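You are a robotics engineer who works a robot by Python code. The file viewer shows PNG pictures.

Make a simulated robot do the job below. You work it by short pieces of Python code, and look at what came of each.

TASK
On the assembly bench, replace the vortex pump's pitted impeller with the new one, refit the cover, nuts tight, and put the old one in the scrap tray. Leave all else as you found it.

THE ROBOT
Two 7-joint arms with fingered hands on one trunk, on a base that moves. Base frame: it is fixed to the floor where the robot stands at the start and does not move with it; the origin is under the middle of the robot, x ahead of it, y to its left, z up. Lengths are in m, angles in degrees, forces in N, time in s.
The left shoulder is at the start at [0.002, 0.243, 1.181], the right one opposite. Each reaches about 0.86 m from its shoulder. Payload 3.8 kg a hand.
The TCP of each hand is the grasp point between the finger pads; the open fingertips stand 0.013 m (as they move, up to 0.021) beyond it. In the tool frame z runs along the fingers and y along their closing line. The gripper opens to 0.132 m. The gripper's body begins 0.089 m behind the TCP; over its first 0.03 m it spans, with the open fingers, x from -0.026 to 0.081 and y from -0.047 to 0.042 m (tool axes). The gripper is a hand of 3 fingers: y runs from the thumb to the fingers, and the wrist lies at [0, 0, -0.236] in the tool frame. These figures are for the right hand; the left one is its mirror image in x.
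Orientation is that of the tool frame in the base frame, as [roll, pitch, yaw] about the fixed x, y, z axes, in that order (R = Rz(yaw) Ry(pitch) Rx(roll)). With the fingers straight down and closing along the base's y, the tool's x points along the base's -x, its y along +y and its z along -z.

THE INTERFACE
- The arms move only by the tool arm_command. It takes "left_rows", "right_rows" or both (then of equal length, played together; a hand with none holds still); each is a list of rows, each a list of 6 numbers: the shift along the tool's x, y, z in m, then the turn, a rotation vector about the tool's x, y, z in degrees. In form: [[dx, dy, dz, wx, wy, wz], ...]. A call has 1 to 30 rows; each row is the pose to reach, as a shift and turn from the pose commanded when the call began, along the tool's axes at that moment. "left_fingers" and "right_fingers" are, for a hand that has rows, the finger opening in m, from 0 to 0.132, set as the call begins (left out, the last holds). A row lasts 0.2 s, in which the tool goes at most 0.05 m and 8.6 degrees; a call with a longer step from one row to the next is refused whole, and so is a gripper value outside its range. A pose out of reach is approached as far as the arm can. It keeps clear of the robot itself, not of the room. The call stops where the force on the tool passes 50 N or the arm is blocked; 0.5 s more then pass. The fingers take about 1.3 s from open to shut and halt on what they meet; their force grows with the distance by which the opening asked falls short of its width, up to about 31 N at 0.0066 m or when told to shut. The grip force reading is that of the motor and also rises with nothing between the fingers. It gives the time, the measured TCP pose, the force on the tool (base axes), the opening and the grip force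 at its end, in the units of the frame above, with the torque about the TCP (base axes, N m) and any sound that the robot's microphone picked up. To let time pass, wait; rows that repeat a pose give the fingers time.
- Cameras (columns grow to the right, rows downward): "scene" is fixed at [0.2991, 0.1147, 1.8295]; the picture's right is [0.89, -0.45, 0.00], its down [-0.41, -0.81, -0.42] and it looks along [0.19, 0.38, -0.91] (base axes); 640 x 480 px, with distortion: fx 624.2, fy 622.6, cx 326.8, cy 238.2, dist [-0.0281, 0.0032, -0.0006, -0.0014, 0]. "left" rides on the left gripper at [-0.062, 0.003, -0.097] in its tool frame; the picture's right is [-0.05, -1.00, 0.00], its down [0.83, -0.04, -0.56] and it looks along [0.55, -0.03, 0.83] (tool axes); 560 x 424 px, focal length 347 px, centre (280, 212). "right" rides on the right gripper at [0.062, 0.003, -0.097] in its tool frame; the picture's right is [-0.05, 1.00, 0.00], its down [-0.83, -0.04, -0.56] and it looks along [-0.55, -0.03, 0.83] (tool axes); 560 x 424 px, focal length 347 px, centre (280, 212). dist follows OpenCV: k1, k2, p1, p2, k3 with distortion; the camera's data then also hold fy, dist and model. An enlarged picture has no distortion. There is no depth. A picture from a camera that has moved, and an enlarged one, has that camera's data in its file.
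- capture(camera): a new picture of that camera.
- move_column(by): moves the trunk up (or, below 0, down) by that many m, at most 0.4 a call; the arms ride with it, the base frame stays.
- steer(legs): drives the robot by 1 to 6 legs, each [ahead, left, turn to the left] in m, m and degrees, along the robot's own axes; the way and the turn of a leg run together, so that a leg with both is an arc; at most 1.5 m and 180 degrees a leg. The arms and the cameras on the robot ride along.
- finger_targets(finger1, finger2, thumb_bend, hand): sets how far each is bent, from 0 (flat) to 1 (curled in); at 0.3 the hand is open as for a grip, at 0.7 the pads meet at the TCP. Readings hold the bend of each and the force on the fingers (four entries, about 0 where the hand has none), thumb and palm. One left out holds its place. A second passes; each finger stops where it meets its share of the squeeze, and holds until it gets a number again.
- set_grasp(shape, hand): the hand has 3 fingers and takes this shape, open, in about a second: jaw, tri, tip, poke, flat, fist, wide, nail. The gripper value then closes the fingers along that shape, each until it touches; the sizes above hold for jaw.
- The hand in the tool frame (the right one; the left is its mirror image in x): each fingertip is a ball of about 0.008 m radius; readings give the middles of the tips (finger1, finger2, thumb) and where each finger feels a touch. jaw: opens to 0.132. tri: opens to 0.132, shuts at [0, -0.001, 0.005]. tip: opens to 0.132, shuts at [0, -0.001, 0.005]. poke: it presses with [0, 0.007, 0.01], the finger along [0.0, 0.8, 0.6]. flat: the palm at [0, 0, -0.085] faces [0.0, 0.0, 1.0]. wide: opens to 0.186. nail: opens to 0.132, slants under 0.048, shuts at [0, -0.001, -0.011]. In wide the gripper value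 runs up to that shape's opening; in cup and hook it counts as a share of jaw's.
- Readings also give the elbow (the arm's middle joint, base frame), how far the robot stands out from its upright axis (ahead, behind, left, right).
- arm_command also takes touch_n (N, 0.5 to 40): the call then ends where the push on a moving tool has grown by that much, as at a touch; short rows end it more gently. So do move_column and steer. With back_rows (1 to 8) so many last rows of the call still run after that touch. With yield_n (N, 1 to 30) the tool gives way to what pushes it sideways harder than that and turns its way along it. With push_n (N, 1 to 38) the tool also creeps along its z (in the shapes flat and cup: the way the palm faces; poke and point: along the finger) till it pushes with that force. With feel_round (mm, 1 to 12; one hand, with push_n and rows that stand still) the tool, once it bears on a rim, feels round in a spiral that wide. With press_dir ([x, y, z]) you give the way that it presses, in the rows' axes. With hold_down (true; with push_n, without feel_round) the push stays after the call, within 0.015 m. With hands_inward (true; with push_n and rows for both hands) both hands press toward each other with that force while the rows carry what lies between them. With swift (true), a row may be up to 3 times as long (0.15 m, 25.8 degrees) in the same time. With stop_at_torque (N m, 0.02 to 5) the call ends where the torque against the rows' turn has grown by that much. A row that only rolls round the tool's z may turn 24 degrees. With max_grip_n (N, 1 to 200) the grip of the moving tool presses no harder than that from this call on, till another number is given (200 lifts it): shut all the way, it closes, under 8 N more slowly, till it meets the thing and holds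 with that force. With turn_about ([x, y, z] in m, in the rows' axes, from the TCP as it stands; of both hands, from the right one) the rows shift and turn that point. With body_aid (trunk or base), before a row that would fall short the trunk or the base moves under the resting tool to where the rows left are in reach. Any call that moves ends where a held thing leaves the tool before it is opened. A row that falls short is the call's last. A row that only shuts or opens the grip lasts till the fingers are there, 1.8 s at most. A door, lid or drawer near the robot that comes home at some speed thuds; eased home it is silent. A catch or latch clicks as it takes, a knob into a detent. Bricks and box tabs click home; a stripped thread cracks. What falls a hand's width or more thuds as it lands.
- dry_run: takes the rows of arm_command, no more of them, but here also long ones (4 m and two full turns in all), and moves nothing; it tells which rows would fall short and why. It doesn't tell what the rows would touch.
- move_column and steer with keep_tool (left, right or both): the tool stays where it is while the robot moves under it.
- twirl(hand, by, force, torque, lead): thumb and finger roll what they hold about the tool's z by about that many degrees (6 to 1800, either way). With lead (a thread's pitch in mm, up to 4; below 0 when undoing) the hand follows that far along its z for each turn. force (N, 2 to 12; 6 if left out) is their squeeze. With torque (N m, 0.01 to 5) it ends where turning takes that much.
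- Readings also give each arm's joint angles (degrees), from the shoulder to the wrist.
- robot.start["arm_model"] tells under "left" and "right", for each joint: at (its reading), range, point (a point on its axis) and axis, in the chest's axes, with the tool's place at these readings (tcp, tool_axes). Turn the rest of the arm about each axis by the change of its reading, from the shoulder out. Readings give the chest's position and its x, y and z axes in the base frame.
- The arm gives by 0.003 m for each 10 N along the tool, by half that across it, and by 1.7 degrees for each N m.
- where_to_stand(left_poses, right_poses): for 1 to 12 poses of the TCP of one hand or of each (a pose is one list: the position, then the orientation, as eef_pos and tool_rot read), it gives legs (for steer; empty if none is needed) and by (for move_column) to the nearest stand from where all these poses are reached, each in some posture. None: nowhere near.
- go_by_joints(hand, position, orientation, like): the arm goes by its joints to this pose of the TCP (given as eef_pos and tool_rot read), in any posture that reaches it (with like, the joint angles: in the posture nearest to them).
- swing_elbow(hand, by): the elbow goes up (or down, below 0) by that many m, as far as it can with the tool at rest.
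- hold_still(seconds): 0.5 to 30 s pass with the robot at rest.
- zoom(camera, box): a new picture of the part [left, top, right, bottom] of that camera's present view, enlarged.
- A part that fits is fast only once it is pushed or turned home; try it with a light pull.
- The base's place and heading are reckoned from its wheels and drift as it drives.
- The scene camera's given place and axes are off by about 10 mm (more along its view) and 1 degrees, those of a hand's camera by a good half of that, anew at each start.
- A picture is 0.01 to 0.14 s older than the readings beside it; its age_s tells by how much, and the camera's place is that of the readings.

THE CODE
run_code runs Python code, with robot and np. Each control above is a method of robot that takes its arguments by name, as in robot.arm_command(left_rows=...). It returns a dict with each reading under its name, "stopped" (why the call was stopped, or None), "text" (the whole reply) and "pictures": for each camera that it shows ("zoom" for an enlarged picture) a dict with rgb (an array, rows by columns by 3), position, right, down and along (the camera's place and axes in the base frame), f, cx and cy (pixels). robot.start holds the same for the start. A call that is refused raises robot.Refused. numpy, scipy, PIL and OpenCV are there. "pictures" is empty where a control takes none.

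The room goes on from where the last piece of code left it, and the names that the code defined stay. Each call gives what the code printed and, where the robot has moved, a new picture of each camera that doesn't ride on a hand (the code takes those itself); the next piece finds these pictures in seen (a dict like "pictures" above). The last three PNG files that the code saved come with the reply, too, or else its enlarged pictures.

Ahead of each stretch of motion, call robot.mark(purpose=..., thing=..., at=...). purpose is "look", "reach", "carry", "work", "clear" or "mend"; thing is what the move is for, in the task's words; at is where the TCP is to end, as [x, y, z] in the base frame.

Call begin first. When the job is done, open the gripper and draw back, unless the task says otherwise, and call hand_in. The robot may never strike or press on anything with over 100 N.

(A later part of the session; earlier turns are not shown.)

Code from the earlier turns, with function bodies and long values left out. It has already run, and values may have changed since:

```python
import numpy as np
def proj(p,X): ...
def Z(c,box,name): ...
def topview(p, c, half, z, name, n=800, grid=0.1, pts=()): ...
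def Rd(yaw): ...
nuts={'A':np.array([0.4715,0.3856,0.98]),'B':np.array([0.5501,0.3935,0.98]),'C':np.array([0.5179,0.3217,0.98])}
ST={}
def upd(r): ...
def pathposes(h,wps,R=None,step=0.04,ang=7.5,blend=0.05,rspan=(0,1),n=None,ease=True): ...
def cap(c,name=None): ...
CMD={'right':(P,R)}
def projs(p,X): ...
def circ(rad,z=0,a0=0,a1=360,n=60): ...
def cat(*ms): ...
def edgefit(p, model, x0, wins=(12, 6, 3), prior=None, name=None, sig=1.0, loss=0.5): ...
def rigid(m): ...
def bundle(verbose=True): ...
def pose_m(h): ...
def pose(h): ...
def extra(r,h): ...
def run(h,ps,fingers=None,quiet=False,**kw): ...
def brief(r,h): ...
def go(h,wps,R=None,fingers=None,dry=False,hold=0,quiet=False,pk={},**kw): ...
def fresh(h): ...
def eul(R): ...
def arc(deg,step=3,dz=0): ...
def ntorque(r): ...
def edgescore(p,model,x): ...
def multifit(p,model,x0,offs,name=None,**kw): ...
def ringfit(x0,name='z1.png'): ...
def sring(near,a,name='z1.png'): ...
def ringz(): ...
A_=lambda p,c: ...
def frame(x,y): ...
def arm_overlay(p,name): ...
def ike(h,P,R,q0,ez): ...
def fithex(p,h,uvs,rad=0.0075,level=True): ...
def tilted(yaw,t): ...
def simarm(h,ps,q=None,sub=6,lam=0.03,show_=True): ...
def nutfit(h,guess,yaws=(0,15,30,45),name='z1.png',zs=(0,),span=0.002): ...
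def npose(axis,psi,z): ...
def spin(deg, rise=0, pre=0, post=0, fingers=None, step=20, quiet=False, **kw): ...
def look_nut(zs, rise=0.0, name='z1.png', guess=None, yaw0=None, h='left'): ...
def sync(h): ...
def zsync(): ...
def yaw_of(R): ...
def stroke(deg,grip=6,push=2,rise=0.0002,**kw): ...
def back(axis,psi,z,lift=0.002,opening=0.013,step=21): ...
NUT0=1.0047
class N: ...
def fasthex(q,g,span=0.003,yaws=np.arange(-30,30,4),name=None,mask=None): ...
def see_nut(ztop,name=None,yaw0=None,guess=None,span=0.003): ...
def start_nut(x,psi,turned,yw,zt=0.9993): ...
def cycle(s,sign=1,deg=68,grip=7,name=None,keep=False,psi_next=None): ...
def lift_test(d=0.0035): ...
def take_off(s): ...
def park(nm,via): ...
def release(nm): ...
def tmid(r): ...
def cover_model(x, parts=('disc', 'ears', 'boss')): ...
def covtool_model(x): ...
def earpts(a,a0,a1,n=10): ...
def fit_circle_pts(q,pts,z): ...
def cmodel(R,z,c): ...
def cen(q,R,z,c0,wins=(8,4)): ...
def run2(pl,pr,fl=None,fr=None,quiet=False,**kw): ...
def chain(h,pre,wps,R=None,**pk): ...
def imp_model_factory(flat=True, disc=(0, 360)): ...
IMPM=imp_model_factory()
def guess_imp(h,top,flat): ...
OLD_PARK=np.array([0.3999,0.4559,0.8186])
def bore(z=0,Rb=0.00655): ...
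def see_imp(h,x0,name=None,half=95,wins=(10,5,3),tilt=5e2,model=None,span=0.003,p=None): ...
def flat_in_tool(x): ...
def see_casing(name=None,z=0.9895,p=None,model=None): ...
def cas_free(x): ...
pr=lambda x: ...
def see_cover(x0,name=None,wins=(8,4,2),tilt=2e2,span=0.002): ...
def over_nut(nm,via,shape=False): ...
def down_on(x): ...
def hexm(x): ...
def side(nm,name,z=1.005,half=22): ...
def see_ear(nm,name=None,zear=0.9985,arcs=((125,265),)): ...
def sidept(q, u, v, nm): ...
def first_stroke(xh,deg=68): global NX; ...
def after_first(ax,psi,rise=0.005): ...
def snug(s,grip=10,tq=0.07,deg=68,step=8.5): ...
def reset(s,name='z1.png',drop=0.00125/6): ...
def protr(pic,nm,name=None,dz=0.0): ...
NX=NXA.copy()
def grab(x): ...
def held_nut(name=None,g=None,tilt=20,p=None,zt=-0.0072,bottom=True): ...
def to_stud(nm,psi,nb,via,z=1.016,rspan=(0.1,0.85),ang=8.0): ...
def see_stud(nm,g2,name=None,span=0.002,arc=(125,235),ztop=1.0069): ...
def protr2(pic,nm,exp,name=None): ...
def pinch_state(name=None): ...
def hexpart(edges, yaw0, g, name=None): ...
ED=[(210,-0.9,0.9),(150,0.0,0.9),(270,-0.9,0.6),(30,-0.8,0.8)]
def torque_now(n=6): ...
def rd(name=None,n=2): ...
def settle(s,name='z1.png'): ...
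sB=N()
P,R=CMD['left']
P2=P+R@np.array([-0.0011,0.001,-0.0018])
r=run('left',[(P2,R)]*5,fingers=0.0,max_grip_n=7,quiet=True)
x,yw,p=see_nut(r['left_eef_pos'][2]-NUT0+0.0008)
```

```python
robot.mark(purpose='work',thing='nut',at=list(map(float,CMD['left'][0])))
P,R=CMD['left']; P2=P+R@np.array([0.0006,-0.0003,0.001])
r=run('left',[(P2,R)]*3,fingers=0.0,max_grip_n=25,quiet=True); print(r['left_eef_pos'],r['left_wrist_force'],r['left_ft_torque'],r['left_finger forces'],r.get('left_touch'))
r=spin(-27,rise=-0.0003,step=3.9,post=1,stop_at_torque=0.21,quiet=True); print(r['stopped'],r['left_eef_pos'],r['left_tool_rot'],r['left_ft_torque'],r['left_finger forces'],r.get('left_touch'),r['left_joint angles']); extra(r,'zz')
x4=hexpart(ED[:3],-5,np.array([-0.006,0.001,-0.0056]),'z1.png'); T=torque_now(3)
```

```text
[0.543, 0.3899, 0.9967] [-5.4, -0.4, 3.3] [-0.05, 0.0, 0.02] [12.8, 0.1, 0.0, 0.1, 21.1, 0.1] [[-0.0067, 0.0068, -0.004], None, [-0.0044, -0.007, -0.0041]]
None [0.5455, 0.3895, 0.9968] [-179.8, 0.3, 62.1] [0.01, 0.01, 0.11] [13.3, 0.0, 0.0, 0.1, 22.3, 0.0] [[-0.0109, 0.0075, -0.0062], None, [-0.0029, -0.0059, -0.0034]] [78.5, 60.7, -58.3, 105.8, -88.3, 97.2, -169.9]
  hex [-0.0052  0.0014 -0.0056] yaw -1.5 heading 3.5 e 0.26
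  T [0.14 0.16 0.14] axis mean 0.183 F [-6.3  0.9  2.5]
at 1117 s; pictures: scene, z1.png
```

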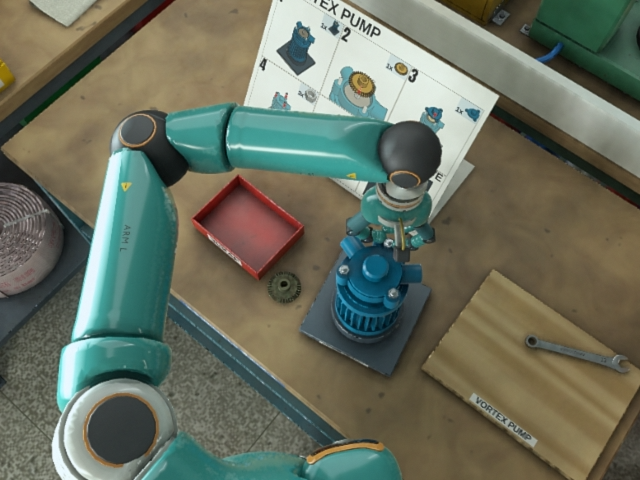

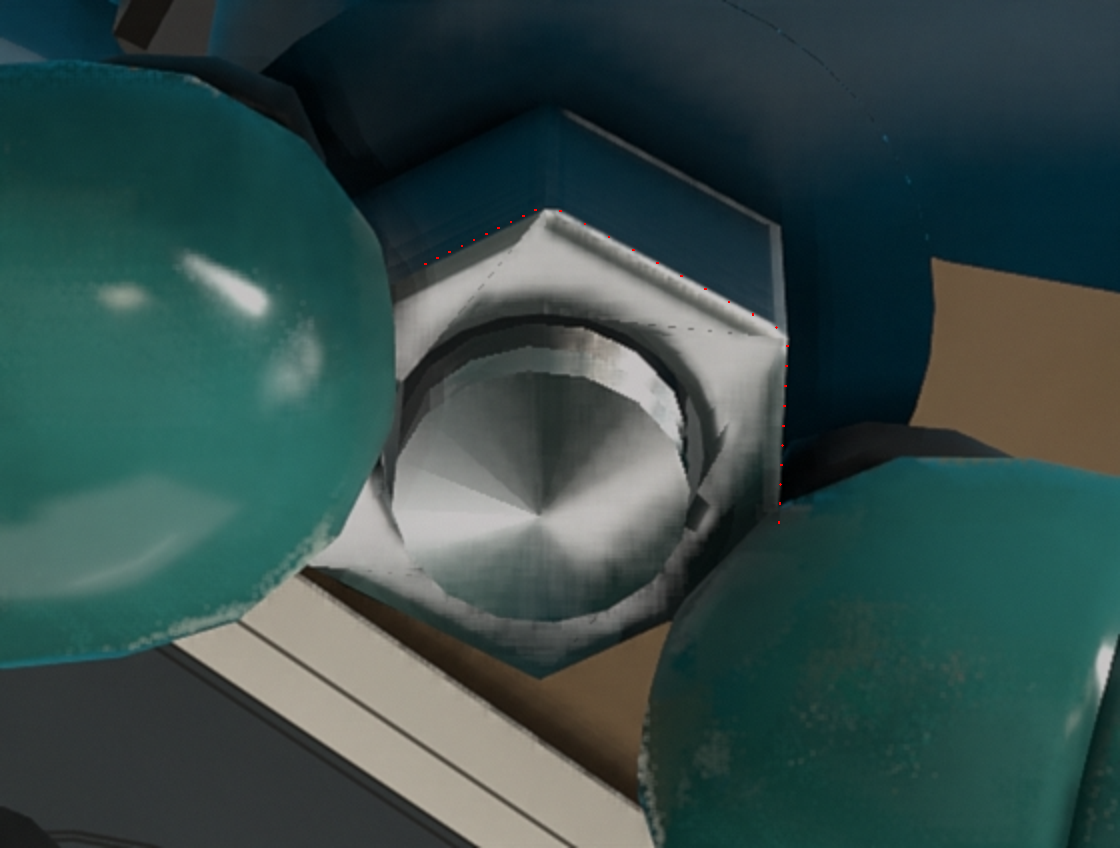

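```python
P,R=CMD['left']; pm=pose_m('left')[0]; sB.axis=P+R@NX+np.array([0.0,0,0]); sB.psi=80; sB.z=P[2]+0.0012
r=back(sB.axis,sB.psi,sB.z,lift=0.0008,opening=0.018,step=10); print(r['left_eef_pos'],r['left_wrist_force'])
x,yw,p=see_nut(r['left_eef_pos'][2]-NUT0+0.0012,name='z3.png',span=0.004); print(x,yw,(yaw_of(fresh('left')[1])-yw)%60)
P,R=CMD['left']; e=x-np.array([-0.0058,0.0006,-0.0058]); print(e); P2=P+R@np.clip(e,-0.0025,0.0025)
r=run('left',[(P2,R)]*5,fingers=0.0,max_grip_n=7,quiet=True); print(r['left_eef_pos'],r['left_wrist_force'],r['left_finger forces'],r.get('left_touch'))
x,yw,p=see_nut(r['left_eef_pos'][2]-NUT0+0.0012); x4=hexpart(ED[:3],yw,x,'z1.png')
```

```text
[0.5453, 0.39, 0.9971] [-1.0, 0.6, 1.0]
[-0.0061 -0.0007 -0.0059] 15.618797332848018 4.295782193548618
[-0.0003 -0.0013 -0.0001]
[0.5438, 0.39, 0.9974] [1.4, 0.7, 0.9] [3.4, 0.0, 0.0, 0.0, 2.3, 0.0] [[-0.0081, 0.007, -0.0051], None, [-0.0051, -0.0062, -0.0051]]
  hex [-0.0058  0.0003 -0.005 ] yaw 15.4 heading 4.5 e 0.23
at 1122 s; pictures: scene, z3.png, z1.png
```

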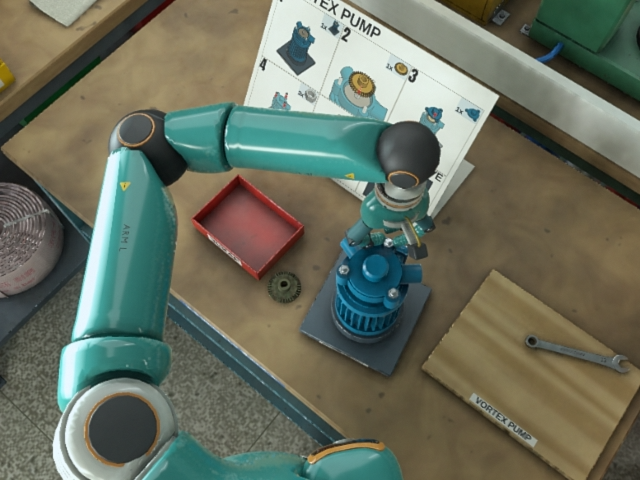

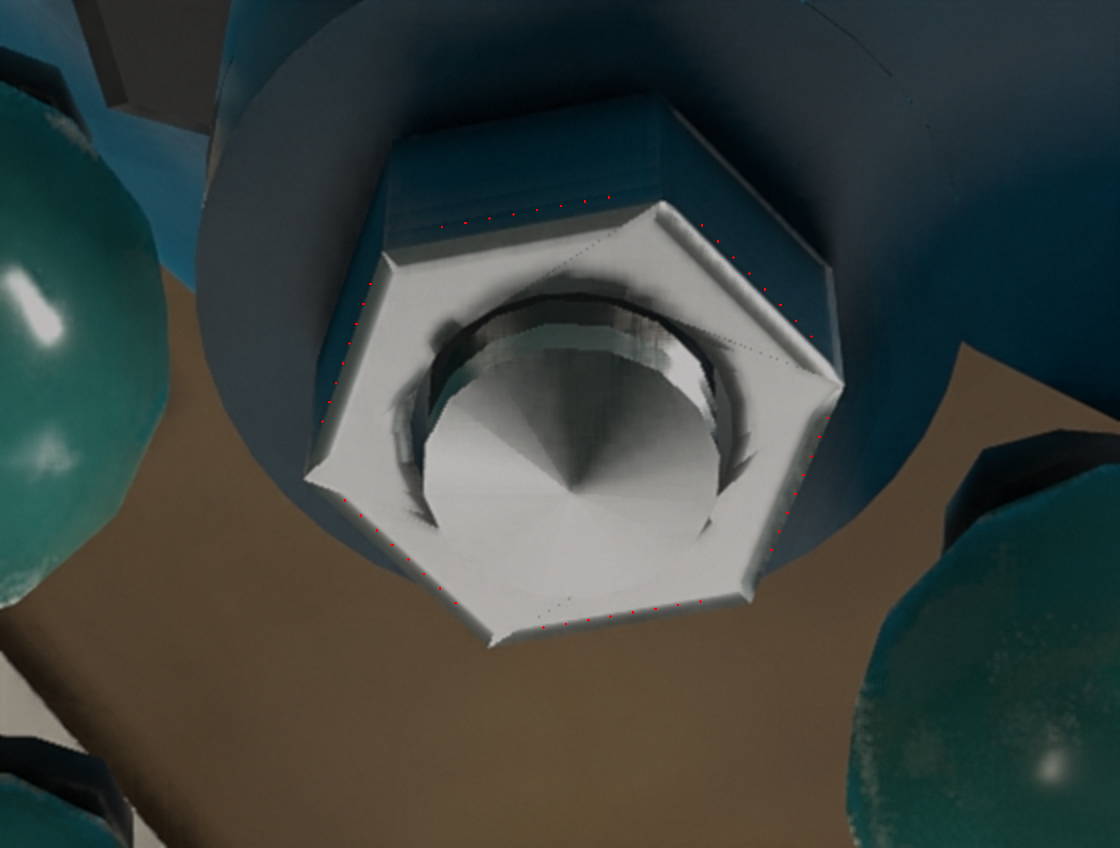

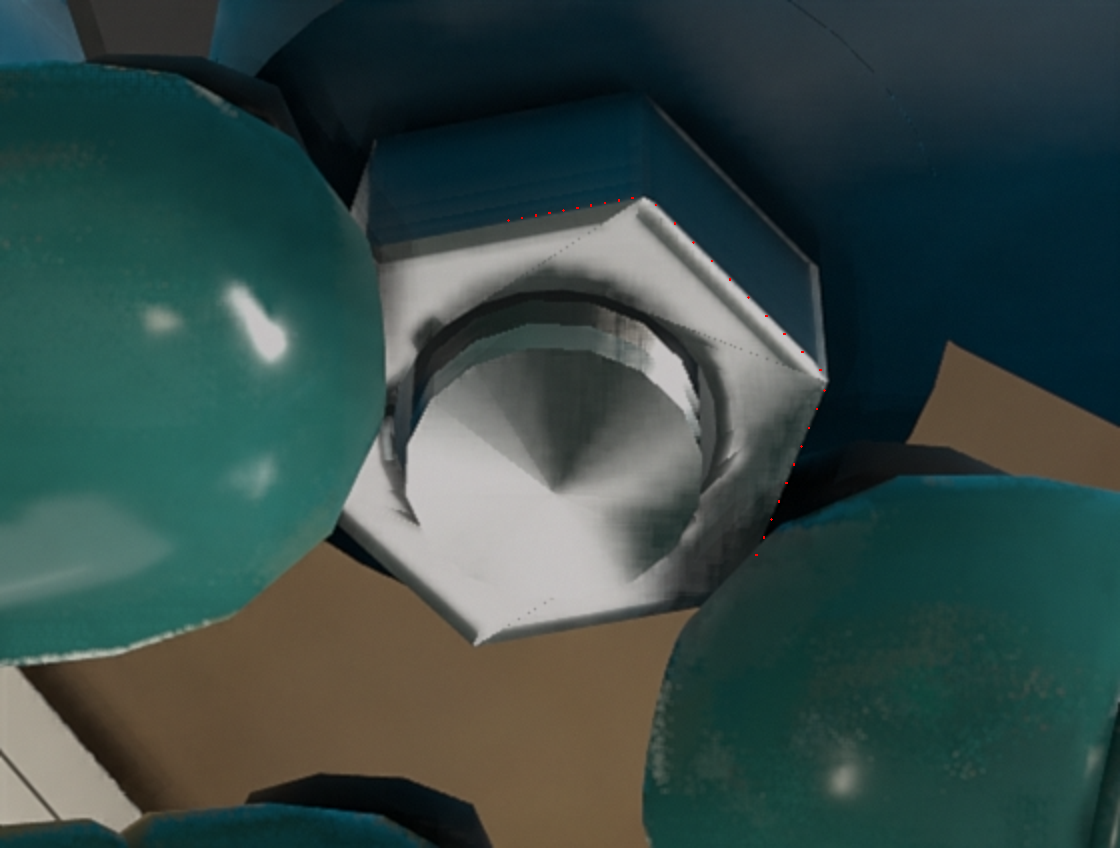

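```python
P,R=CMD['left']; P2=P+R@np.array([-0.0004,0,0.0009])
r=run('left',[(P2,R)]*3,fingers=0.0,max_grip_n=28,quiet=True); print(r['left_eef_pos'],r['left_wrist_force'],r['left_ft_torque'],r['left_finger forces'],r.get('left_touch'))
r=spin(-19,rise=-0.0003,step=3.2,post=1,stop_at_torque=0.22,quiet=True); print(r['stopped'],r['left_eef_pos'],r['left_tool_rot'],r['left_ft_torque'],r['left_finger forces'],r.get('left_touch'),r['left_joint angles']); extra(r,'zz')
x4=hexpart(ED[:3],2,np.array([-0.0055,0.001,-0.0056]),'z1.png'); T=torque_now(3)
```

```text
[0.5427, 0.3895, 0.997] [0.4, 1.3, 2.5] [-0.03, -0.03, 0.01] [17.7, 0.0, 0.1, 0.1, 20.1, 0.0] [[-0.007, 0.0084, -0.0025], None, [-0.0039, -0.0057, -0.0056]]
None [0.5436, 0.3906, 0.9967] [-179.4, 0.2, 61.3] [-0.04, 0.03, 0.13] [29.4, 0.0, 0.1, 0.0, 22.4, 0.0] [[-0.0093, 0.0081, -0.0063], None, [-0.004, -0.0027, -0.0053]] [78.3, 60.8, -58.0, 106.0, -88.3, 97.7, -170.6]
  hex [-0.0061  0.0005 -0.0056] yaw 9.8 heading 51.4 e 0.25
  T [0.11 0.1  0.08] axis mean 0.115 F [-2.3  1.9  6. ]
at 1126 s; pictures: scene, z1.png
```

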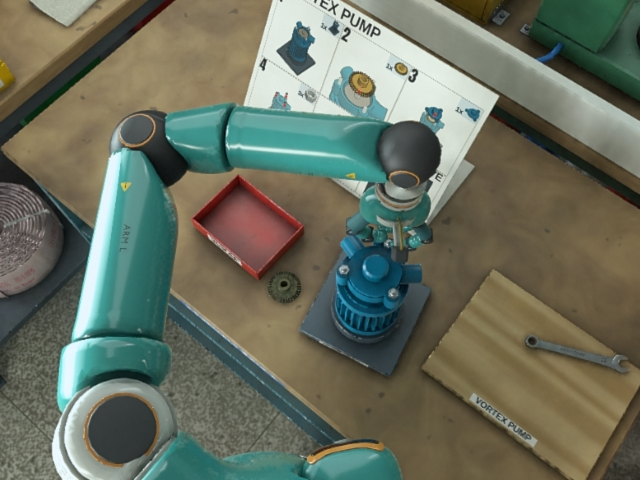

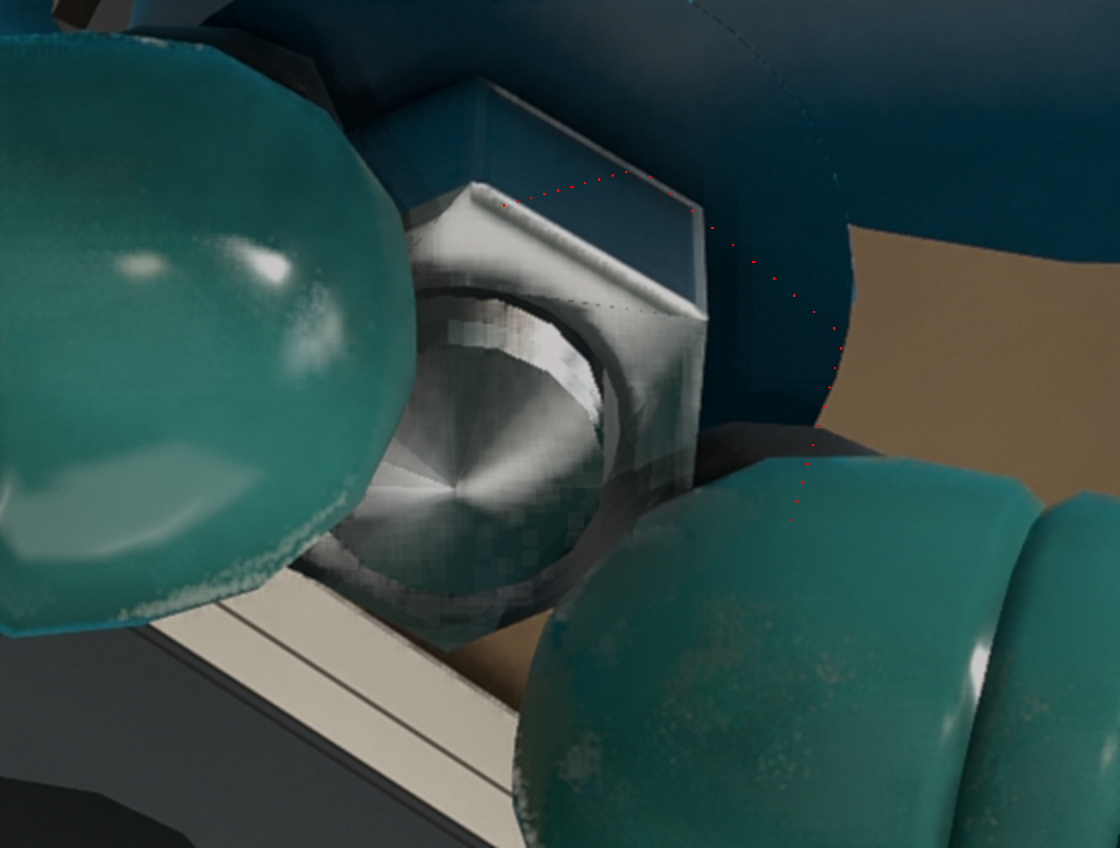

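```python
import inspect
p=cap('scene','s0.png')
u,v=proj(p,np.array([0.42,0.50,0.82])); print(u,v)
p=Z('scene',[u-110,v-82,u+110,v+82],'s1.png')
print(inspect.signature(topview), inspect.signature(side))
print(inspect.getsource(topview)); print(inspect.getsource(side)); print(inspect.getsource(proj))
print({k:ST[k] for k in ST if k.startswith('left')})
```

```text
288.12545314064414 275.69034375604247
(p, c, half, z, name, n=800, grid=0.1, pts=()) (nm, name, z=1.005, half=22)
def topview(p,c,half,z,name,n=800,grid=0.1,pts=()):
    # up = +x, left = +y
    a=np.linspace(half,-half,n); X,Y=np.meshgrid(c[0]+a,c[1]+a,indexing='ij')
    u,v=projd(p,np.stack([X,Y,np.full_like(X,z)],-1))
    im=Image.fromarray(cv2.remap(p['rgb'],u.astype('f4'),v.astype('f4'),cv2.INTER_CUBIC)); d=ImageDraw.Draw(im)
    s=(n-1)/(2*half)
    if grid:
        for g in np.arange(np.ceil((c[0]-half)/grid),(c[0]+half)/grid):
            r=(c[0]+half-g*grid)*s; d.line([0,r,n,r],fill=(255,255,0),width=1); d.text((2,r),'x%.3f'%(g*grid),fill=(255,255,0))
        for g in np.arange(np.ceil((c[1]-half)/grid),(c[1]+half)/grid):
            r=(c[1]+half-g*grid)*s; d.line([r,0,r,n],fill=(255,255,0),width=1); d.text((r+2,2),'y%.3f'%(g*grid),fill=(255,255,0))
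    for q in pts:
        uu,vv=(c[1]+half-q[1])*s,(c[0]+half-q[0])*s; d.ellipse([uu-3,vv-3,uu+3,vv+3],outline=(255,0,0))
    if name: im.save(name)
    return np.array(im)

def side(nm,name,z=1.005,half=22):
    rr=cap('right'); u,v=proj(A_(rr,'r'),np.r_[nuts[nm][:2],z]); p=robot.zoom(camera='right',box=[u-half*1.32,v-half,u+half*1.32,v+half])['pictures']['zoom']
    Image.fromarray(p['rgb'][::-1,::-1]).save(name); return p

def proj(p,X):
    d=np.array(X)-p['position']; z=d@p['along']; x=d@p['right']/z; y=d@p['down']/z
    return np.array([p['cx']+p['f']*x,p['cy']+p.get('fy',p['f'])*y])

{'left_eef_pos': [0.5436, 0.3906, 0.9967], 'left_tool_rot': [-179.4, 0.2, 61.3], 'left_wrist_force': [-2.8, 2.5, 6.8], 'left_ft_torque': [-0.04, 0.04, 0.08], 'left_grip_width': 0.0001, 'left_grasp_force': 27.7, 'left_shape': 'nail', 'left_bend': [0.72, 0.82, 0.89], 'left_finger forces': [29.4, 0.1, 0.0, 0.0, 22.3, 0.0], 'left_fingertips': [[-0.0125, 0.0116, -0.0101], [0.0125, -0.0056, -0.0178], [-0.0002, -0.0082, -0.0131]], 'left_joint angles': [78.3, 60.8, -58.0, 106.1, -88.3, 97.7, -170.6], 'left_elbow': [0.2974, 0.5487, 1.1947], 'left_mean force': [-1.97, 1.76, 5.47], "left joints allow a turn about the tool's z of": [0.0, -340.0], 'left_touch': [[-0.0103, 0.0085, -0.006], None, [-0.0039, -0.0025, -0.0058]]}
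at 1126 s; pictures: s0.png, s1.png
```

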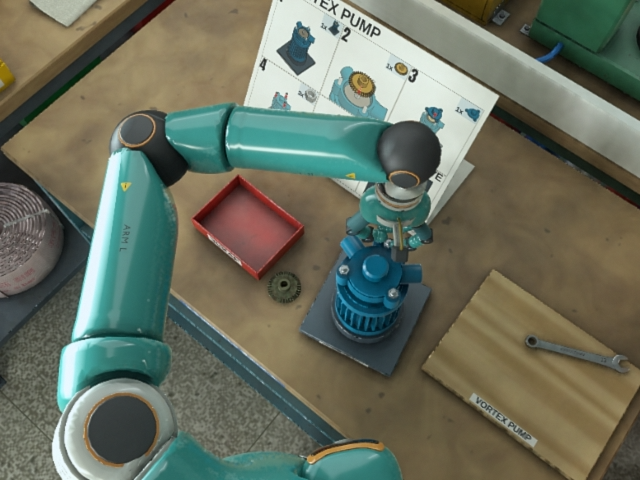

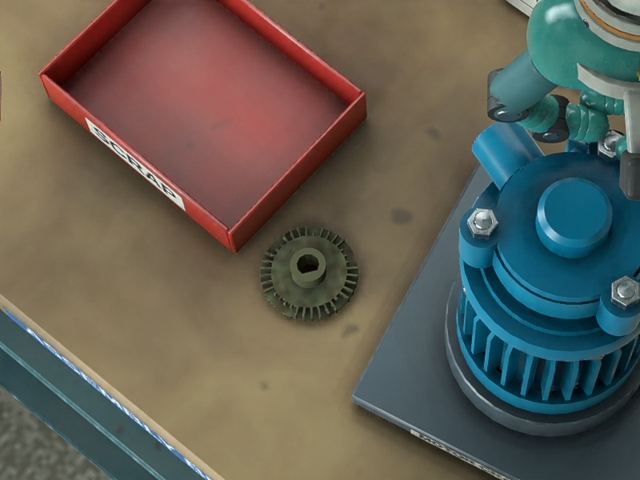

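```python
P,R=CMD['left']
robot.mark(purpose='clear',thing='third cover nut',at=(P+[0,0,0.014]).tolist())
r=run('left',[(P+[0,0,.002],R)]*2+[(P+[0,0,.005],R),(P+[0,0,.014],R)],fingers=0.021)
sync('left'); print(CMD['left'][0], yaw_of(CMD['left'][1]))
print(nuts, NX)
cap('left','l0.png')
side('B','sB.png')
```

```text
stopped: None | t 1127.4
 pos [0.5454, 0.3883, 1.0108] rot [-179.5, 0.2, 61.0] F [0.6, -0.1, -0.1] T [0.0, 0.06, -0.04] w 0.0181 gf 0.0 ff [0.0, 0.0, 0.1, 0.0, 0.0, 0.0] q [79.6, 60.8, -57.4, 105.6, -87.2, 98.8, -170.8]
[0.5456 0.3884 1.011 ] 61.016350331869525
{'A': array([0.4672, 0.3753, 1.0047]), 'B': array([0.5428, 0.3825, 1.0047]), 'C': array([0.5113, 0.3135, 1.0047])} [-0.0062 -0.0003  0.    ]
at 1127 s; pictures: scene, l0.png, sB.png
```

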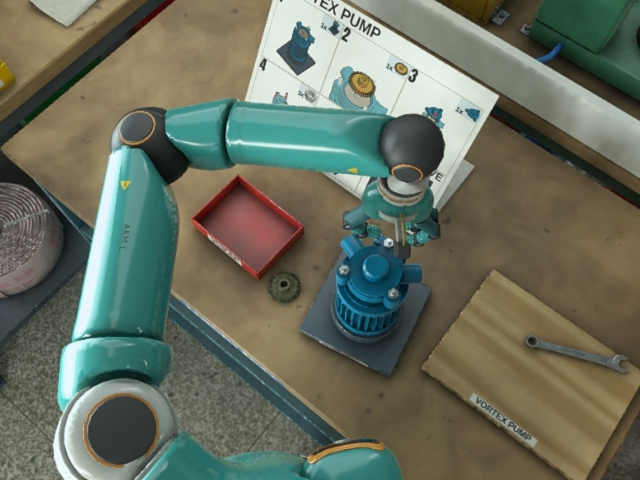

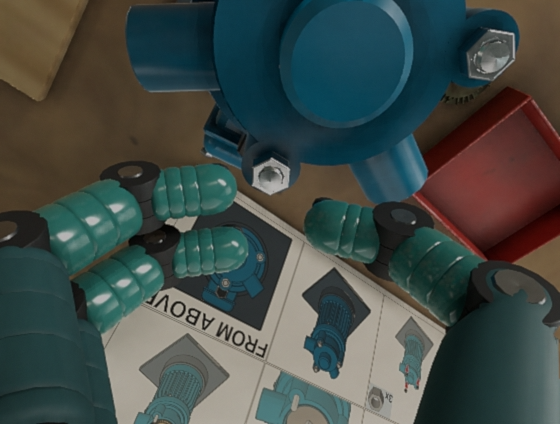

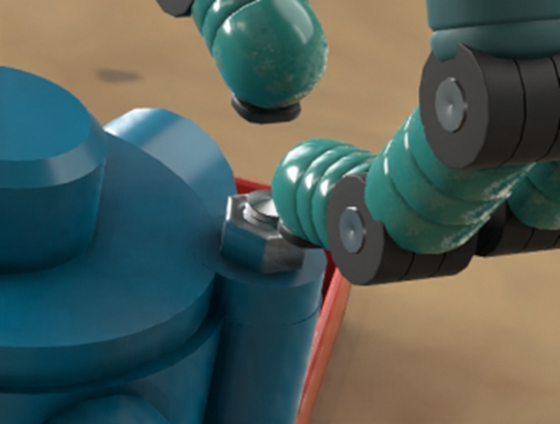

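```python
Pm,Rt=fresh('left')
g=Rt.T@(nuts['B']-Pm); print(g)
x,yw,p=see_nut(g[2],'nB.png',guess=g[:2],span=0.003); print(x,yw,(yaw_of(Rt)-yw)%60)
P,R=CMD['left']
ps1=pathposes('left',[P+[0,0,0.05],[0.45,0.44,1.07]],Rd(200),step=0.03,ang=7.8,blend=0.03,rspan=(0.12,1),ease=False)
print(len(ps1))
keep=CMD['left']; CMD['left']=ps1[-1]
ps2=pathposes('left',[[0.402,0.457,1.04],[0.402,0.457,0.875]],Rd(290),step=0.03,ang=7.8,blend=0.04,rspan=(0,0.55))
CMD['left']=keep
print(len(ps2))
for a,b in ps1+ps2: print(a.round(3),round(yaw_of(b)%360))
qs=simarm('left',ps1+ps2,show_=True)
```

```text
[-0.0067  0.0003  0.0065]
[-0.0062  0.0019  0.0065] -0.5329383123528366 1.5656393692836872
21
23
[0.546 0.388 1.018] 61
[0.546 0.388 1.025] 61
[0.546 0.388 1.032] 65
[0.545 0.389 1.039] 72
[0.544 0.389 1.046] 80
[0.541 0.391 1.053] 87
[0.537 0.393 1.057] 95
[0.531 0.396 1.061] 102
[0.525 0.4   1.063] 110
[0.519 0.403 1.063] 117
[0.513 0.406 1.064] 125
[0.506 0.41  1.065] 132
[0.5   0.413 1.065] 140
[0.494 0.416 1.066] 147
[0.488 0.42  1.066] 155
[0.481 0.423 1.067] 162
[0.475 0.427 1.068] 170
[0.469 0.43  1.068] 177
[0.463 0.433 1.069] 185
[0.456 0.437 1.069] 192
[0.45 0.44 1.07] 200
[0.446 0.441 1.068] 203
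[0.438 0.444 1.062] 211
[0.43  0.447 1.057] 219
[0.422 0.45  1.052] 226
[0.415 0.453 1.045] 234
[0.409 0.454 1.036] 242
[0.406 0.456 1.027] 249
[0.403 0.457 1.017] 257
[0.402 0.457 1.007] 265
[0.402 0.457 0.997] 272
[0.402 0.457 0.986] 280
[0.402 0.457 0.976] 288
[0.402 0.457 0.966] 290
[0.402 0.457 0.956] 290
[0.402 0.457 0.946] 290
[0.402 0.457 0.935] 290
[0.402 0.457 0.925] 290
[0.402 0.457 0.915] 290
[0.402 0.457 0.905] 290
[0.402 0.457 0.894] 290
[0.402 0.457 0.884] 290
[0.402 0.457 0.878] 290
[0.402 0.457 0.875] 290
[  80.   61.  -57.  105.  -87.  100. -171.] elbow [0.299 0.547 1.205] err 0.0
[  81.   61.  -57.  105.  -86.  100. -171.] elbow [0.299 0.547 1.208] err 0.0
[  82.   61.  -57.  105.  -85.  101. -167.] elbow [0.3   0.546 1.212] err 0.0
[  83.   61.  -56.  105.  -84.  101. -160.] elbow [0.3   0.546 1.216] err 0.0
[  83.   62.  -56.  105.  -84.  102. -152.] elbow [0.299 0.546 1.22 ] err 0.0
[  84.   62.  -56.  105.  -83.  102. -145.] elbow [0.296 0.547 1.224] err 0.0
[  84.   63.  -56.  106.  -82.  102. -137.] elbow [0.291 0.549 1.228] err 0.0
[  84.   65.  -56.  106.  -81.  102. -130.] elbow [0.285 0.552 1.231] err 0.0
[  84.   66.  -56.  107.  -81.  102. -123.] elbow [0.278 0.555 1.233] err 0.0
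[  84.   67.  -56.  108.  -80.  102. -115.] elbow [0.271 0.558 1.235] err 0.0
[  84.   69.  -56.  110.  -79.  101. -108.] elbow [0.264 0.56  1.237] err 0.0
[  84.   70.  -56.  111.  -79.  101. -101.] elbow [0.257 0.563 1.239] err 0.0
[ 83.  72. -56. 112. -78. 100. -94.] elbow [0.249 0.565 1.242] err 0.0
[ 83.  73. -56. 113. -78. 100. -86.] elbow [0.242 0.567 1.244] err 0.0
[ 83.  75. -56. 114. -77. 100. -79.] elbow [0.234 0.569 1.246] err 0.0
[ 83.  76. -56. 115. -77.  99. -72.] elbow [0.226 0.57  1.249] err 0.0
[ 83.  78. -56. 115. -76.  99. -65.] elbow [0.218 0.572 1.251] err 0.0
[ 83.  79. -56. 116. -76.  98. -58.] elbow [0.21  0.573 1.254] err 0.0
[ 83.  81. -57. 117. -75.  98. -51.] elbow [0.202 0.574 1.257] err 0.0
[ 83.  82. -57. 118. -75.  97. -44.] elbow [0.194 0.575 1.259] err 0.0
[ 83.  84. -57. 119. -74.  97. -37.] elbow [0.186 0.575 1.262] err 0.0
[ 82.  85. -57. 119. -74.  96. -34.] elbow [0.182 0.576 1.263] err 0.0
[ 82.  86. -58. 121. -74.  95. -27.] elbow [0.171 0.576 1.264] err 0.0
[ 81.  88. -58. 122. -74.  94. -20.] elbow [0.161 0.576 1.265] err 0.0
[ 80.  90. -58. 124. -74.  92. -13.] elbow [0.151 0.576 1.267] err 0.0
[ 79.  92. -59. 125. -75.  91.  -6.] elbow [0.142 0.576 1.268] err 0.0
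[ 78.  93. -60. 126. -75.  89.   1.] elbow [0.136 0.576 1.268] err 0.0
[ 77.  94. -61. 127. -76.  88.   9.] elbow [0.131 0.576 1.267] err 0.0
[ 76.  94. -62. 128. -78.  86.  16.] elbow [0.129 0.576 1.265] err 0.0
[ 75.  94. -63. 128. -79.  85.  24.] elbow [0.128 0.577 1.263] err 0.0
[ 74.  94. -63. 128. -80.  84.  32.] elbow [0.129 0.577 1.26 ] err 0.0
[ 73.  93. -64. 129. -82.  82.  40.] elbow [0.13  0.578 1.257] err 0.0
[ 72.  93. -65. 129. -83.  81.  48.] elbow [0.132 0.579 1.253] err 0.0
[ 71.  92. -66. 129. -85.  80.  50.] elbow [0.133 0.579 1.249] err 0.0
[ 70.  92. -67. 129. -86.  79.  50.] elbow [0.134 0.58  1.246] err 0.0
[ 69.  91. -67. 129. -88.  78.  51.] elbow [0.136 0.581 1.241] err 0.0
[ 68.  91. -68. 129. -89.  77.  51.] elbow [0.138 0.581 1.237] err 0.0
[ 67.  90. -69. 128. -91.  76.  51.] elbow [0.14  0.582 1.233] err 0.0
[ 66.  89. -70. 128. -92.  75.  52.] elbow [0.142 0.583 1.228] err 0.0
[ 65.  89. -70. 128. -94.  74.  52.] elbow [0.143 0.583 1.223] err 0.0
[ 64.  88. -71. 127. -95.  73.  52.] elbow [0.145 0.584 1.218] err 0.0
[ 63.  87. -72. 127. -97.  72.  52.] elbow [0.147 0.584 1.213] err 0.0
[ 63.  86. -72. 126. -97.  72.  52.] elbow [0.149 0.584 1.21 ] err 0.0
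[ 63.  86. -72. 126. -98.  72.  53.] elbow [0.149 0.584 1.208] err 0.0
at 1127 s; pictures: nB.png
```

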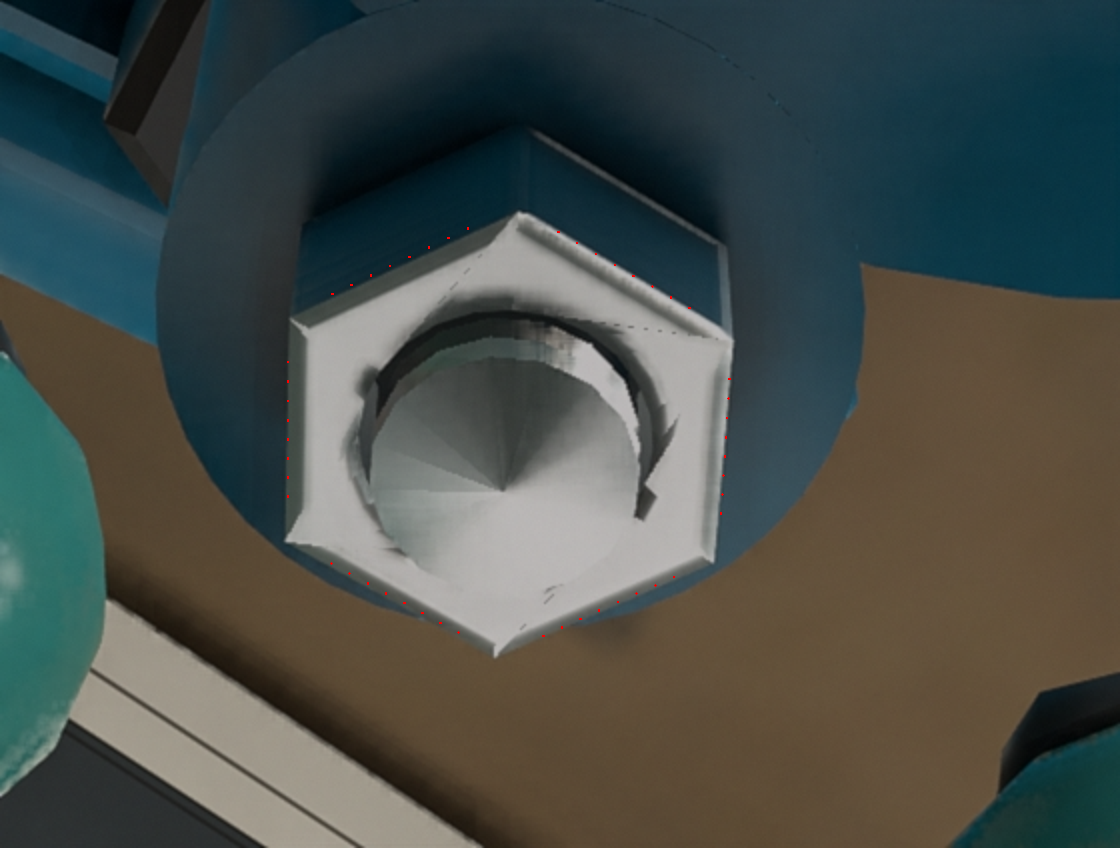

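```python
p=robot.zoom(camera='scene',box=[200,150,460,345])['pictures']['zoom']
im=topview(A_(p,'s') if True else p,(0.47,0.43),0.13,0.975,'tv.png',n=800,grid=0.05,pts=[(0.402,0.457),(0.507,0.357)])
```

```text
at 1127 s; pictures: tv.png
```

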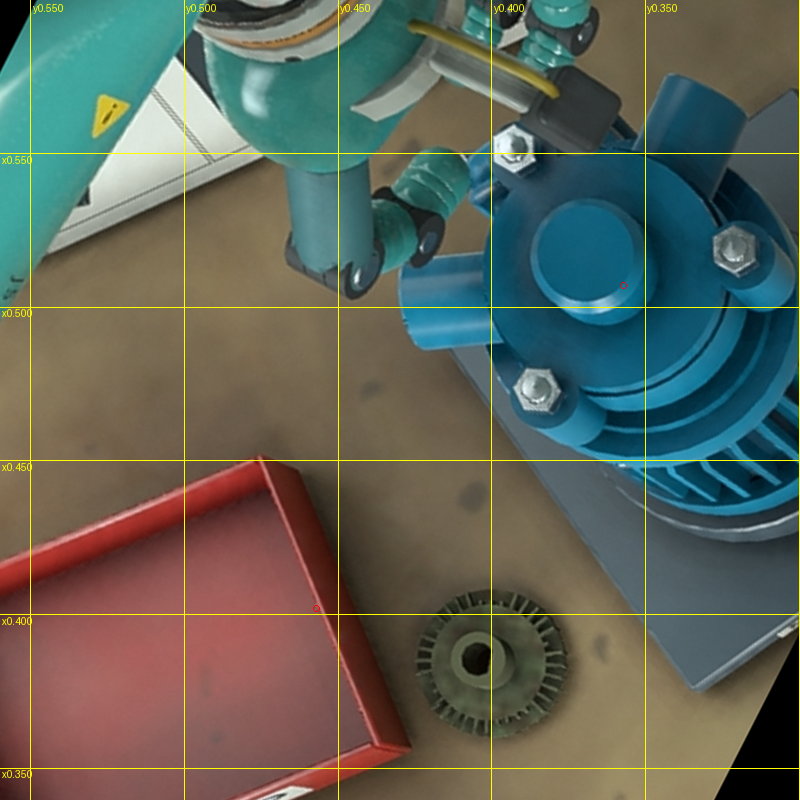

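```python
robot.mark(purpose='reach',thing='old pitted impeller',at=[0.402,0.456,0.822])
r=run('left',ps1)
if r['stopped'] is None:
    upd(robot.set_grasp(shape='jaw',hand='left'))
    ps2=pathposes('left',[[0.402,0.456,1.045],[0.402,0.456,0.862]],Rd(290),step=0.036,ang=7.8,blend=0.04,rspan=(0,0.6))
    print(len(ps2))
    r=run('left',ps2,fingers=0.032)
    cap('left','l0.png')
    x,p=see_imp('left',guess_imp('left',OLD_PARK,258),'imp.png',model=IMPM)
```

```text
stopped: None | t 1132.7
 pos [0.4518, 0.4409, 1.0695] rot [179.9, 0.0, -160.3] F [-0.4, -0.5, -0.2] T [0.0, 0.0, 0.01] w 0.02 gf 0.0 ff [0.1, 0.0, 0.1, 0.0, 0.1, 0.1] q [81.4, 83.2, -55.3, 118.3, -74.7, 97.6, -37.8]
22
stopped: None | t 1139.2
 pos [0.4012, 0.4558, 0.8625] rot [-179.9, 0.1, -70.1] F [1.0, -0.7, 0.0] T [0.0, 0.0, -0.02] w 0.0328 gf 0.2 ff [0.0, 0.0, 0.0, 0.1, 0.1, 0.0] q [60.4, 85.4, -71.9, 126.3, -99.9, 70.8, 53.2]
left tool [0.0012 0.0008 0.0449] flat@tool 27.0 tilt [-0. -0.] e 0.36 | base [0.3989 0.4551 0.8181] flat 262.8
at 1139 s; pictures: scene, l0.png, imp.png
```

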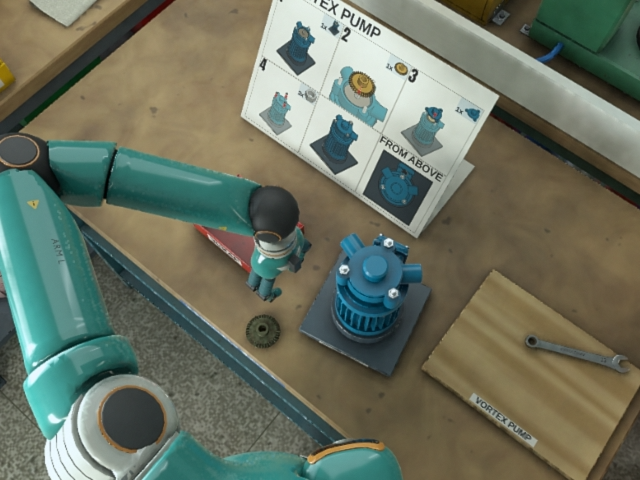

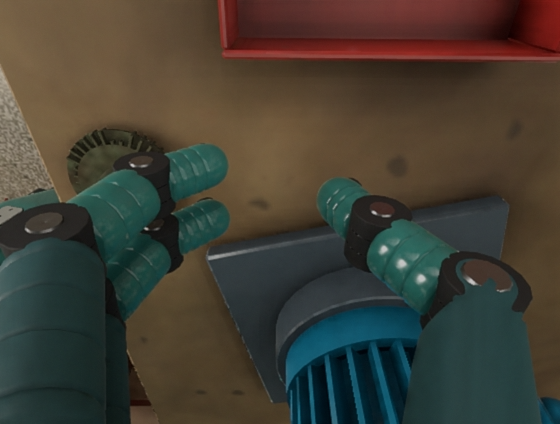

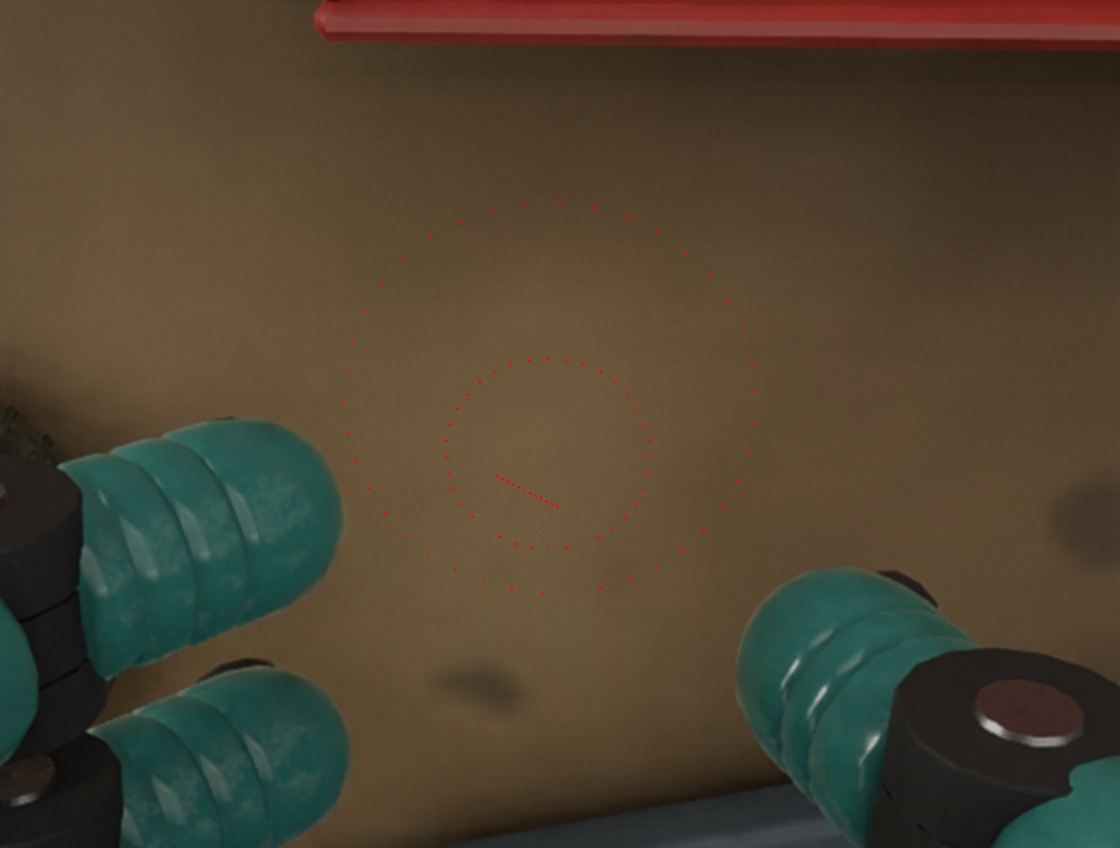

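```python
print(r['text'])
p=Z('scene',[263-60,331-45,263+60,331+45],'s1.png')
ps_=A_(p,'s')
im=topview(ps_,(0.335,0.43),0.06,0.8186,'tv.png',n=800,grid=0.01)
p2=Z('left',[20,90,220,240],'l1.png')
```

```text
time: 1139.2
left_eef_pos: [0.4012, 0.4558, 0.8625]
left_tool_rot: [-179.9, 0.1, -70.1]
left_wrist_force: [1.0, -0.7, 0.0]
left_ft_torque: [0.0, 0.0, -0.02]
left_grip_width: 0.0328
left_grasp_force: 0.2
left_shape: jaw
left_bend: [0.61, 0.6, 0.6]
left_finger forces: [0.0, 0.0, 0.0, 0.1, 0.1, 0.0]
left_fingertips: [[-0.0119, 0.024, 0.0047], [0.0124, 0.0234, 0.0052], [0.0005, -0.0254, 0.0041]]
left_joint angles: [60.4, 85.4, -71.9, 126.3, -99.9, 70.8, 53.2]
left_elbow: [0.1506, 0.582, 1.2003]
right_eef_pos: [0.7138, 0.0614, 1.1899]
right_tool_rot: [-166.9, 19.2, -50.6]
right_wrist_force: [-0.4, -0.4, 0.9]
right_ft_torque: [0.01, 0.01, 0.02]
right_grip_width: 0.0448
right_grasp_force: 0.0
right_shape: jaw
right_bend: [0.56, 0.56, 0.56]
right_finger forces: [0.1, 0.1, 0.0, 0.1, 0.0, 0.1]
right_fingertips: [[0.0118, 0.0313, 0.0061], [-0.0112, 0.0304, 0.0056], [0.0003, -0.0306, 0.0038]]
right_joint angles: [111.3, 74.3, -77.7, 96.8, 123.0, -79.9, -145.0]
right_elbow: [0.6057, -0.2983, 1.3385]
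left joints allow a turn about the tool's z of: [220.0, -120.0]
trunk travel left (down, up): [-0.484, -0.002]
robot x, y, heading: [0.2227, 0.0298, 23.2]
stands out: [0.526, 0.28, 0.608, 0.528]
chest position: [0.205, 0.0255, 1.1849]
chest axes: [[0.9121, 0.3957, -0.1077], [-0.398, 0.9174, 0.0], [0.0988, 0.0429, 0.9942]]
stops so far: 1
at 1139 s; pictures: s1.png, tv.png, l1.png
```

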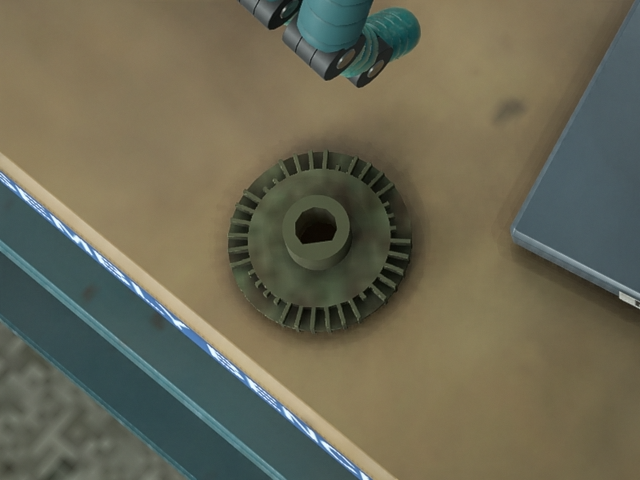

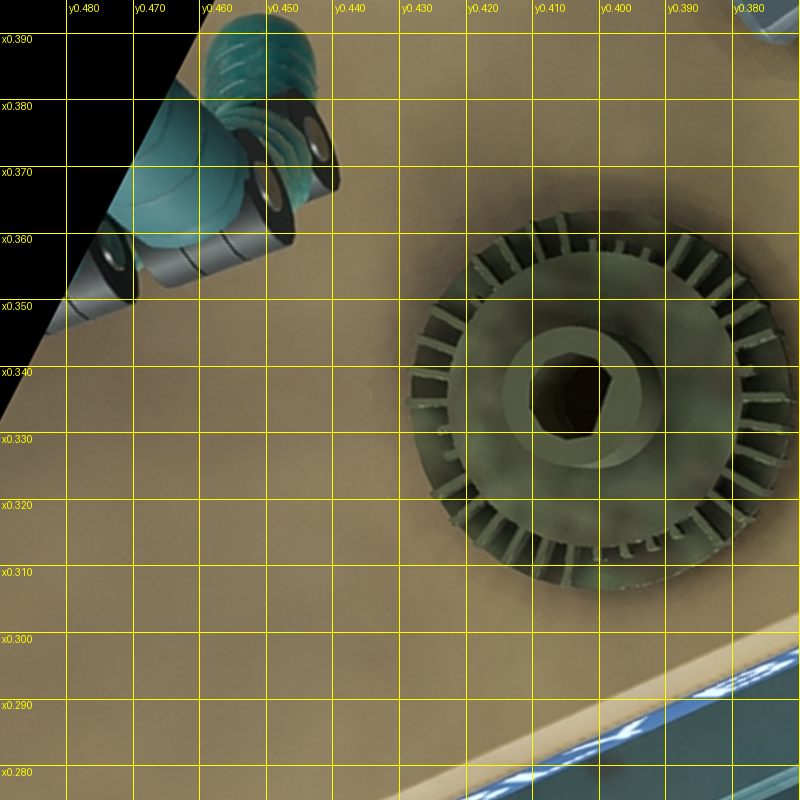

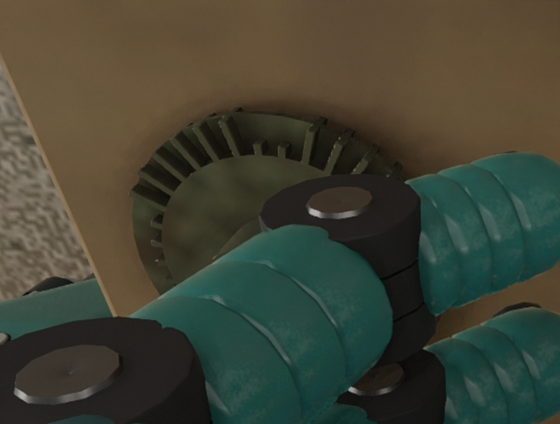

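```python
OLD2=np.array([0.3342,0.4022,0.8186])
tgt=OLD2+np.array([0.002,0.0,0])
robot.mark(purpose='mend',thing='old pitted impeller, found 8 cm from where it was parked',at=[tgt[0],tgt[1],0.822])
go('left',[[tgt[0],tgt[1],0.856]],Rd(290),dry=True)
r=go('left',[[tgt[0]+0.004,tgt[1]+0.003,0.862],[tgt[0],tgt[1],0.852]],Rd(290),pk=dict(step=0.025,blend=0.015))
cap('left','l0.png')
x,p=see_imp('left',guess_imp('left',OLD2,258),'imp.png',model=IMPM)
```

```text
5 every row is in reach
left fingertips at the last pose, as now bent (base frame): [[0.309, 0.405, 0.852], [0.317, 0.383, 0.852], [0.359, 0.411, 0.852]]
stopped: None | t 1141.3
 pos [0.3357, 0.4033, 0.8528] rot [-179.9, 0.1, -70.1] F [-0.1, 0.5, -0.2] T [-0.02, 0.03, 0.01] w 0.0328 gf 0.0 ff [0.0, 0.1, 0.0, 0.0, 0.1, 0.1] q [54.4, 89.1, -72.8, 142.0, -109.6, 69.8, 66.2]
left tool [0.0024 0.0011 0.0354] flat@tool 38.0 tilt [-0.2 -0. ] e 0.18 | base [0.3343 0.4009 0.8179] flat 251.9
at 1141 s; pictures: scene, l0.png, imp.png
```

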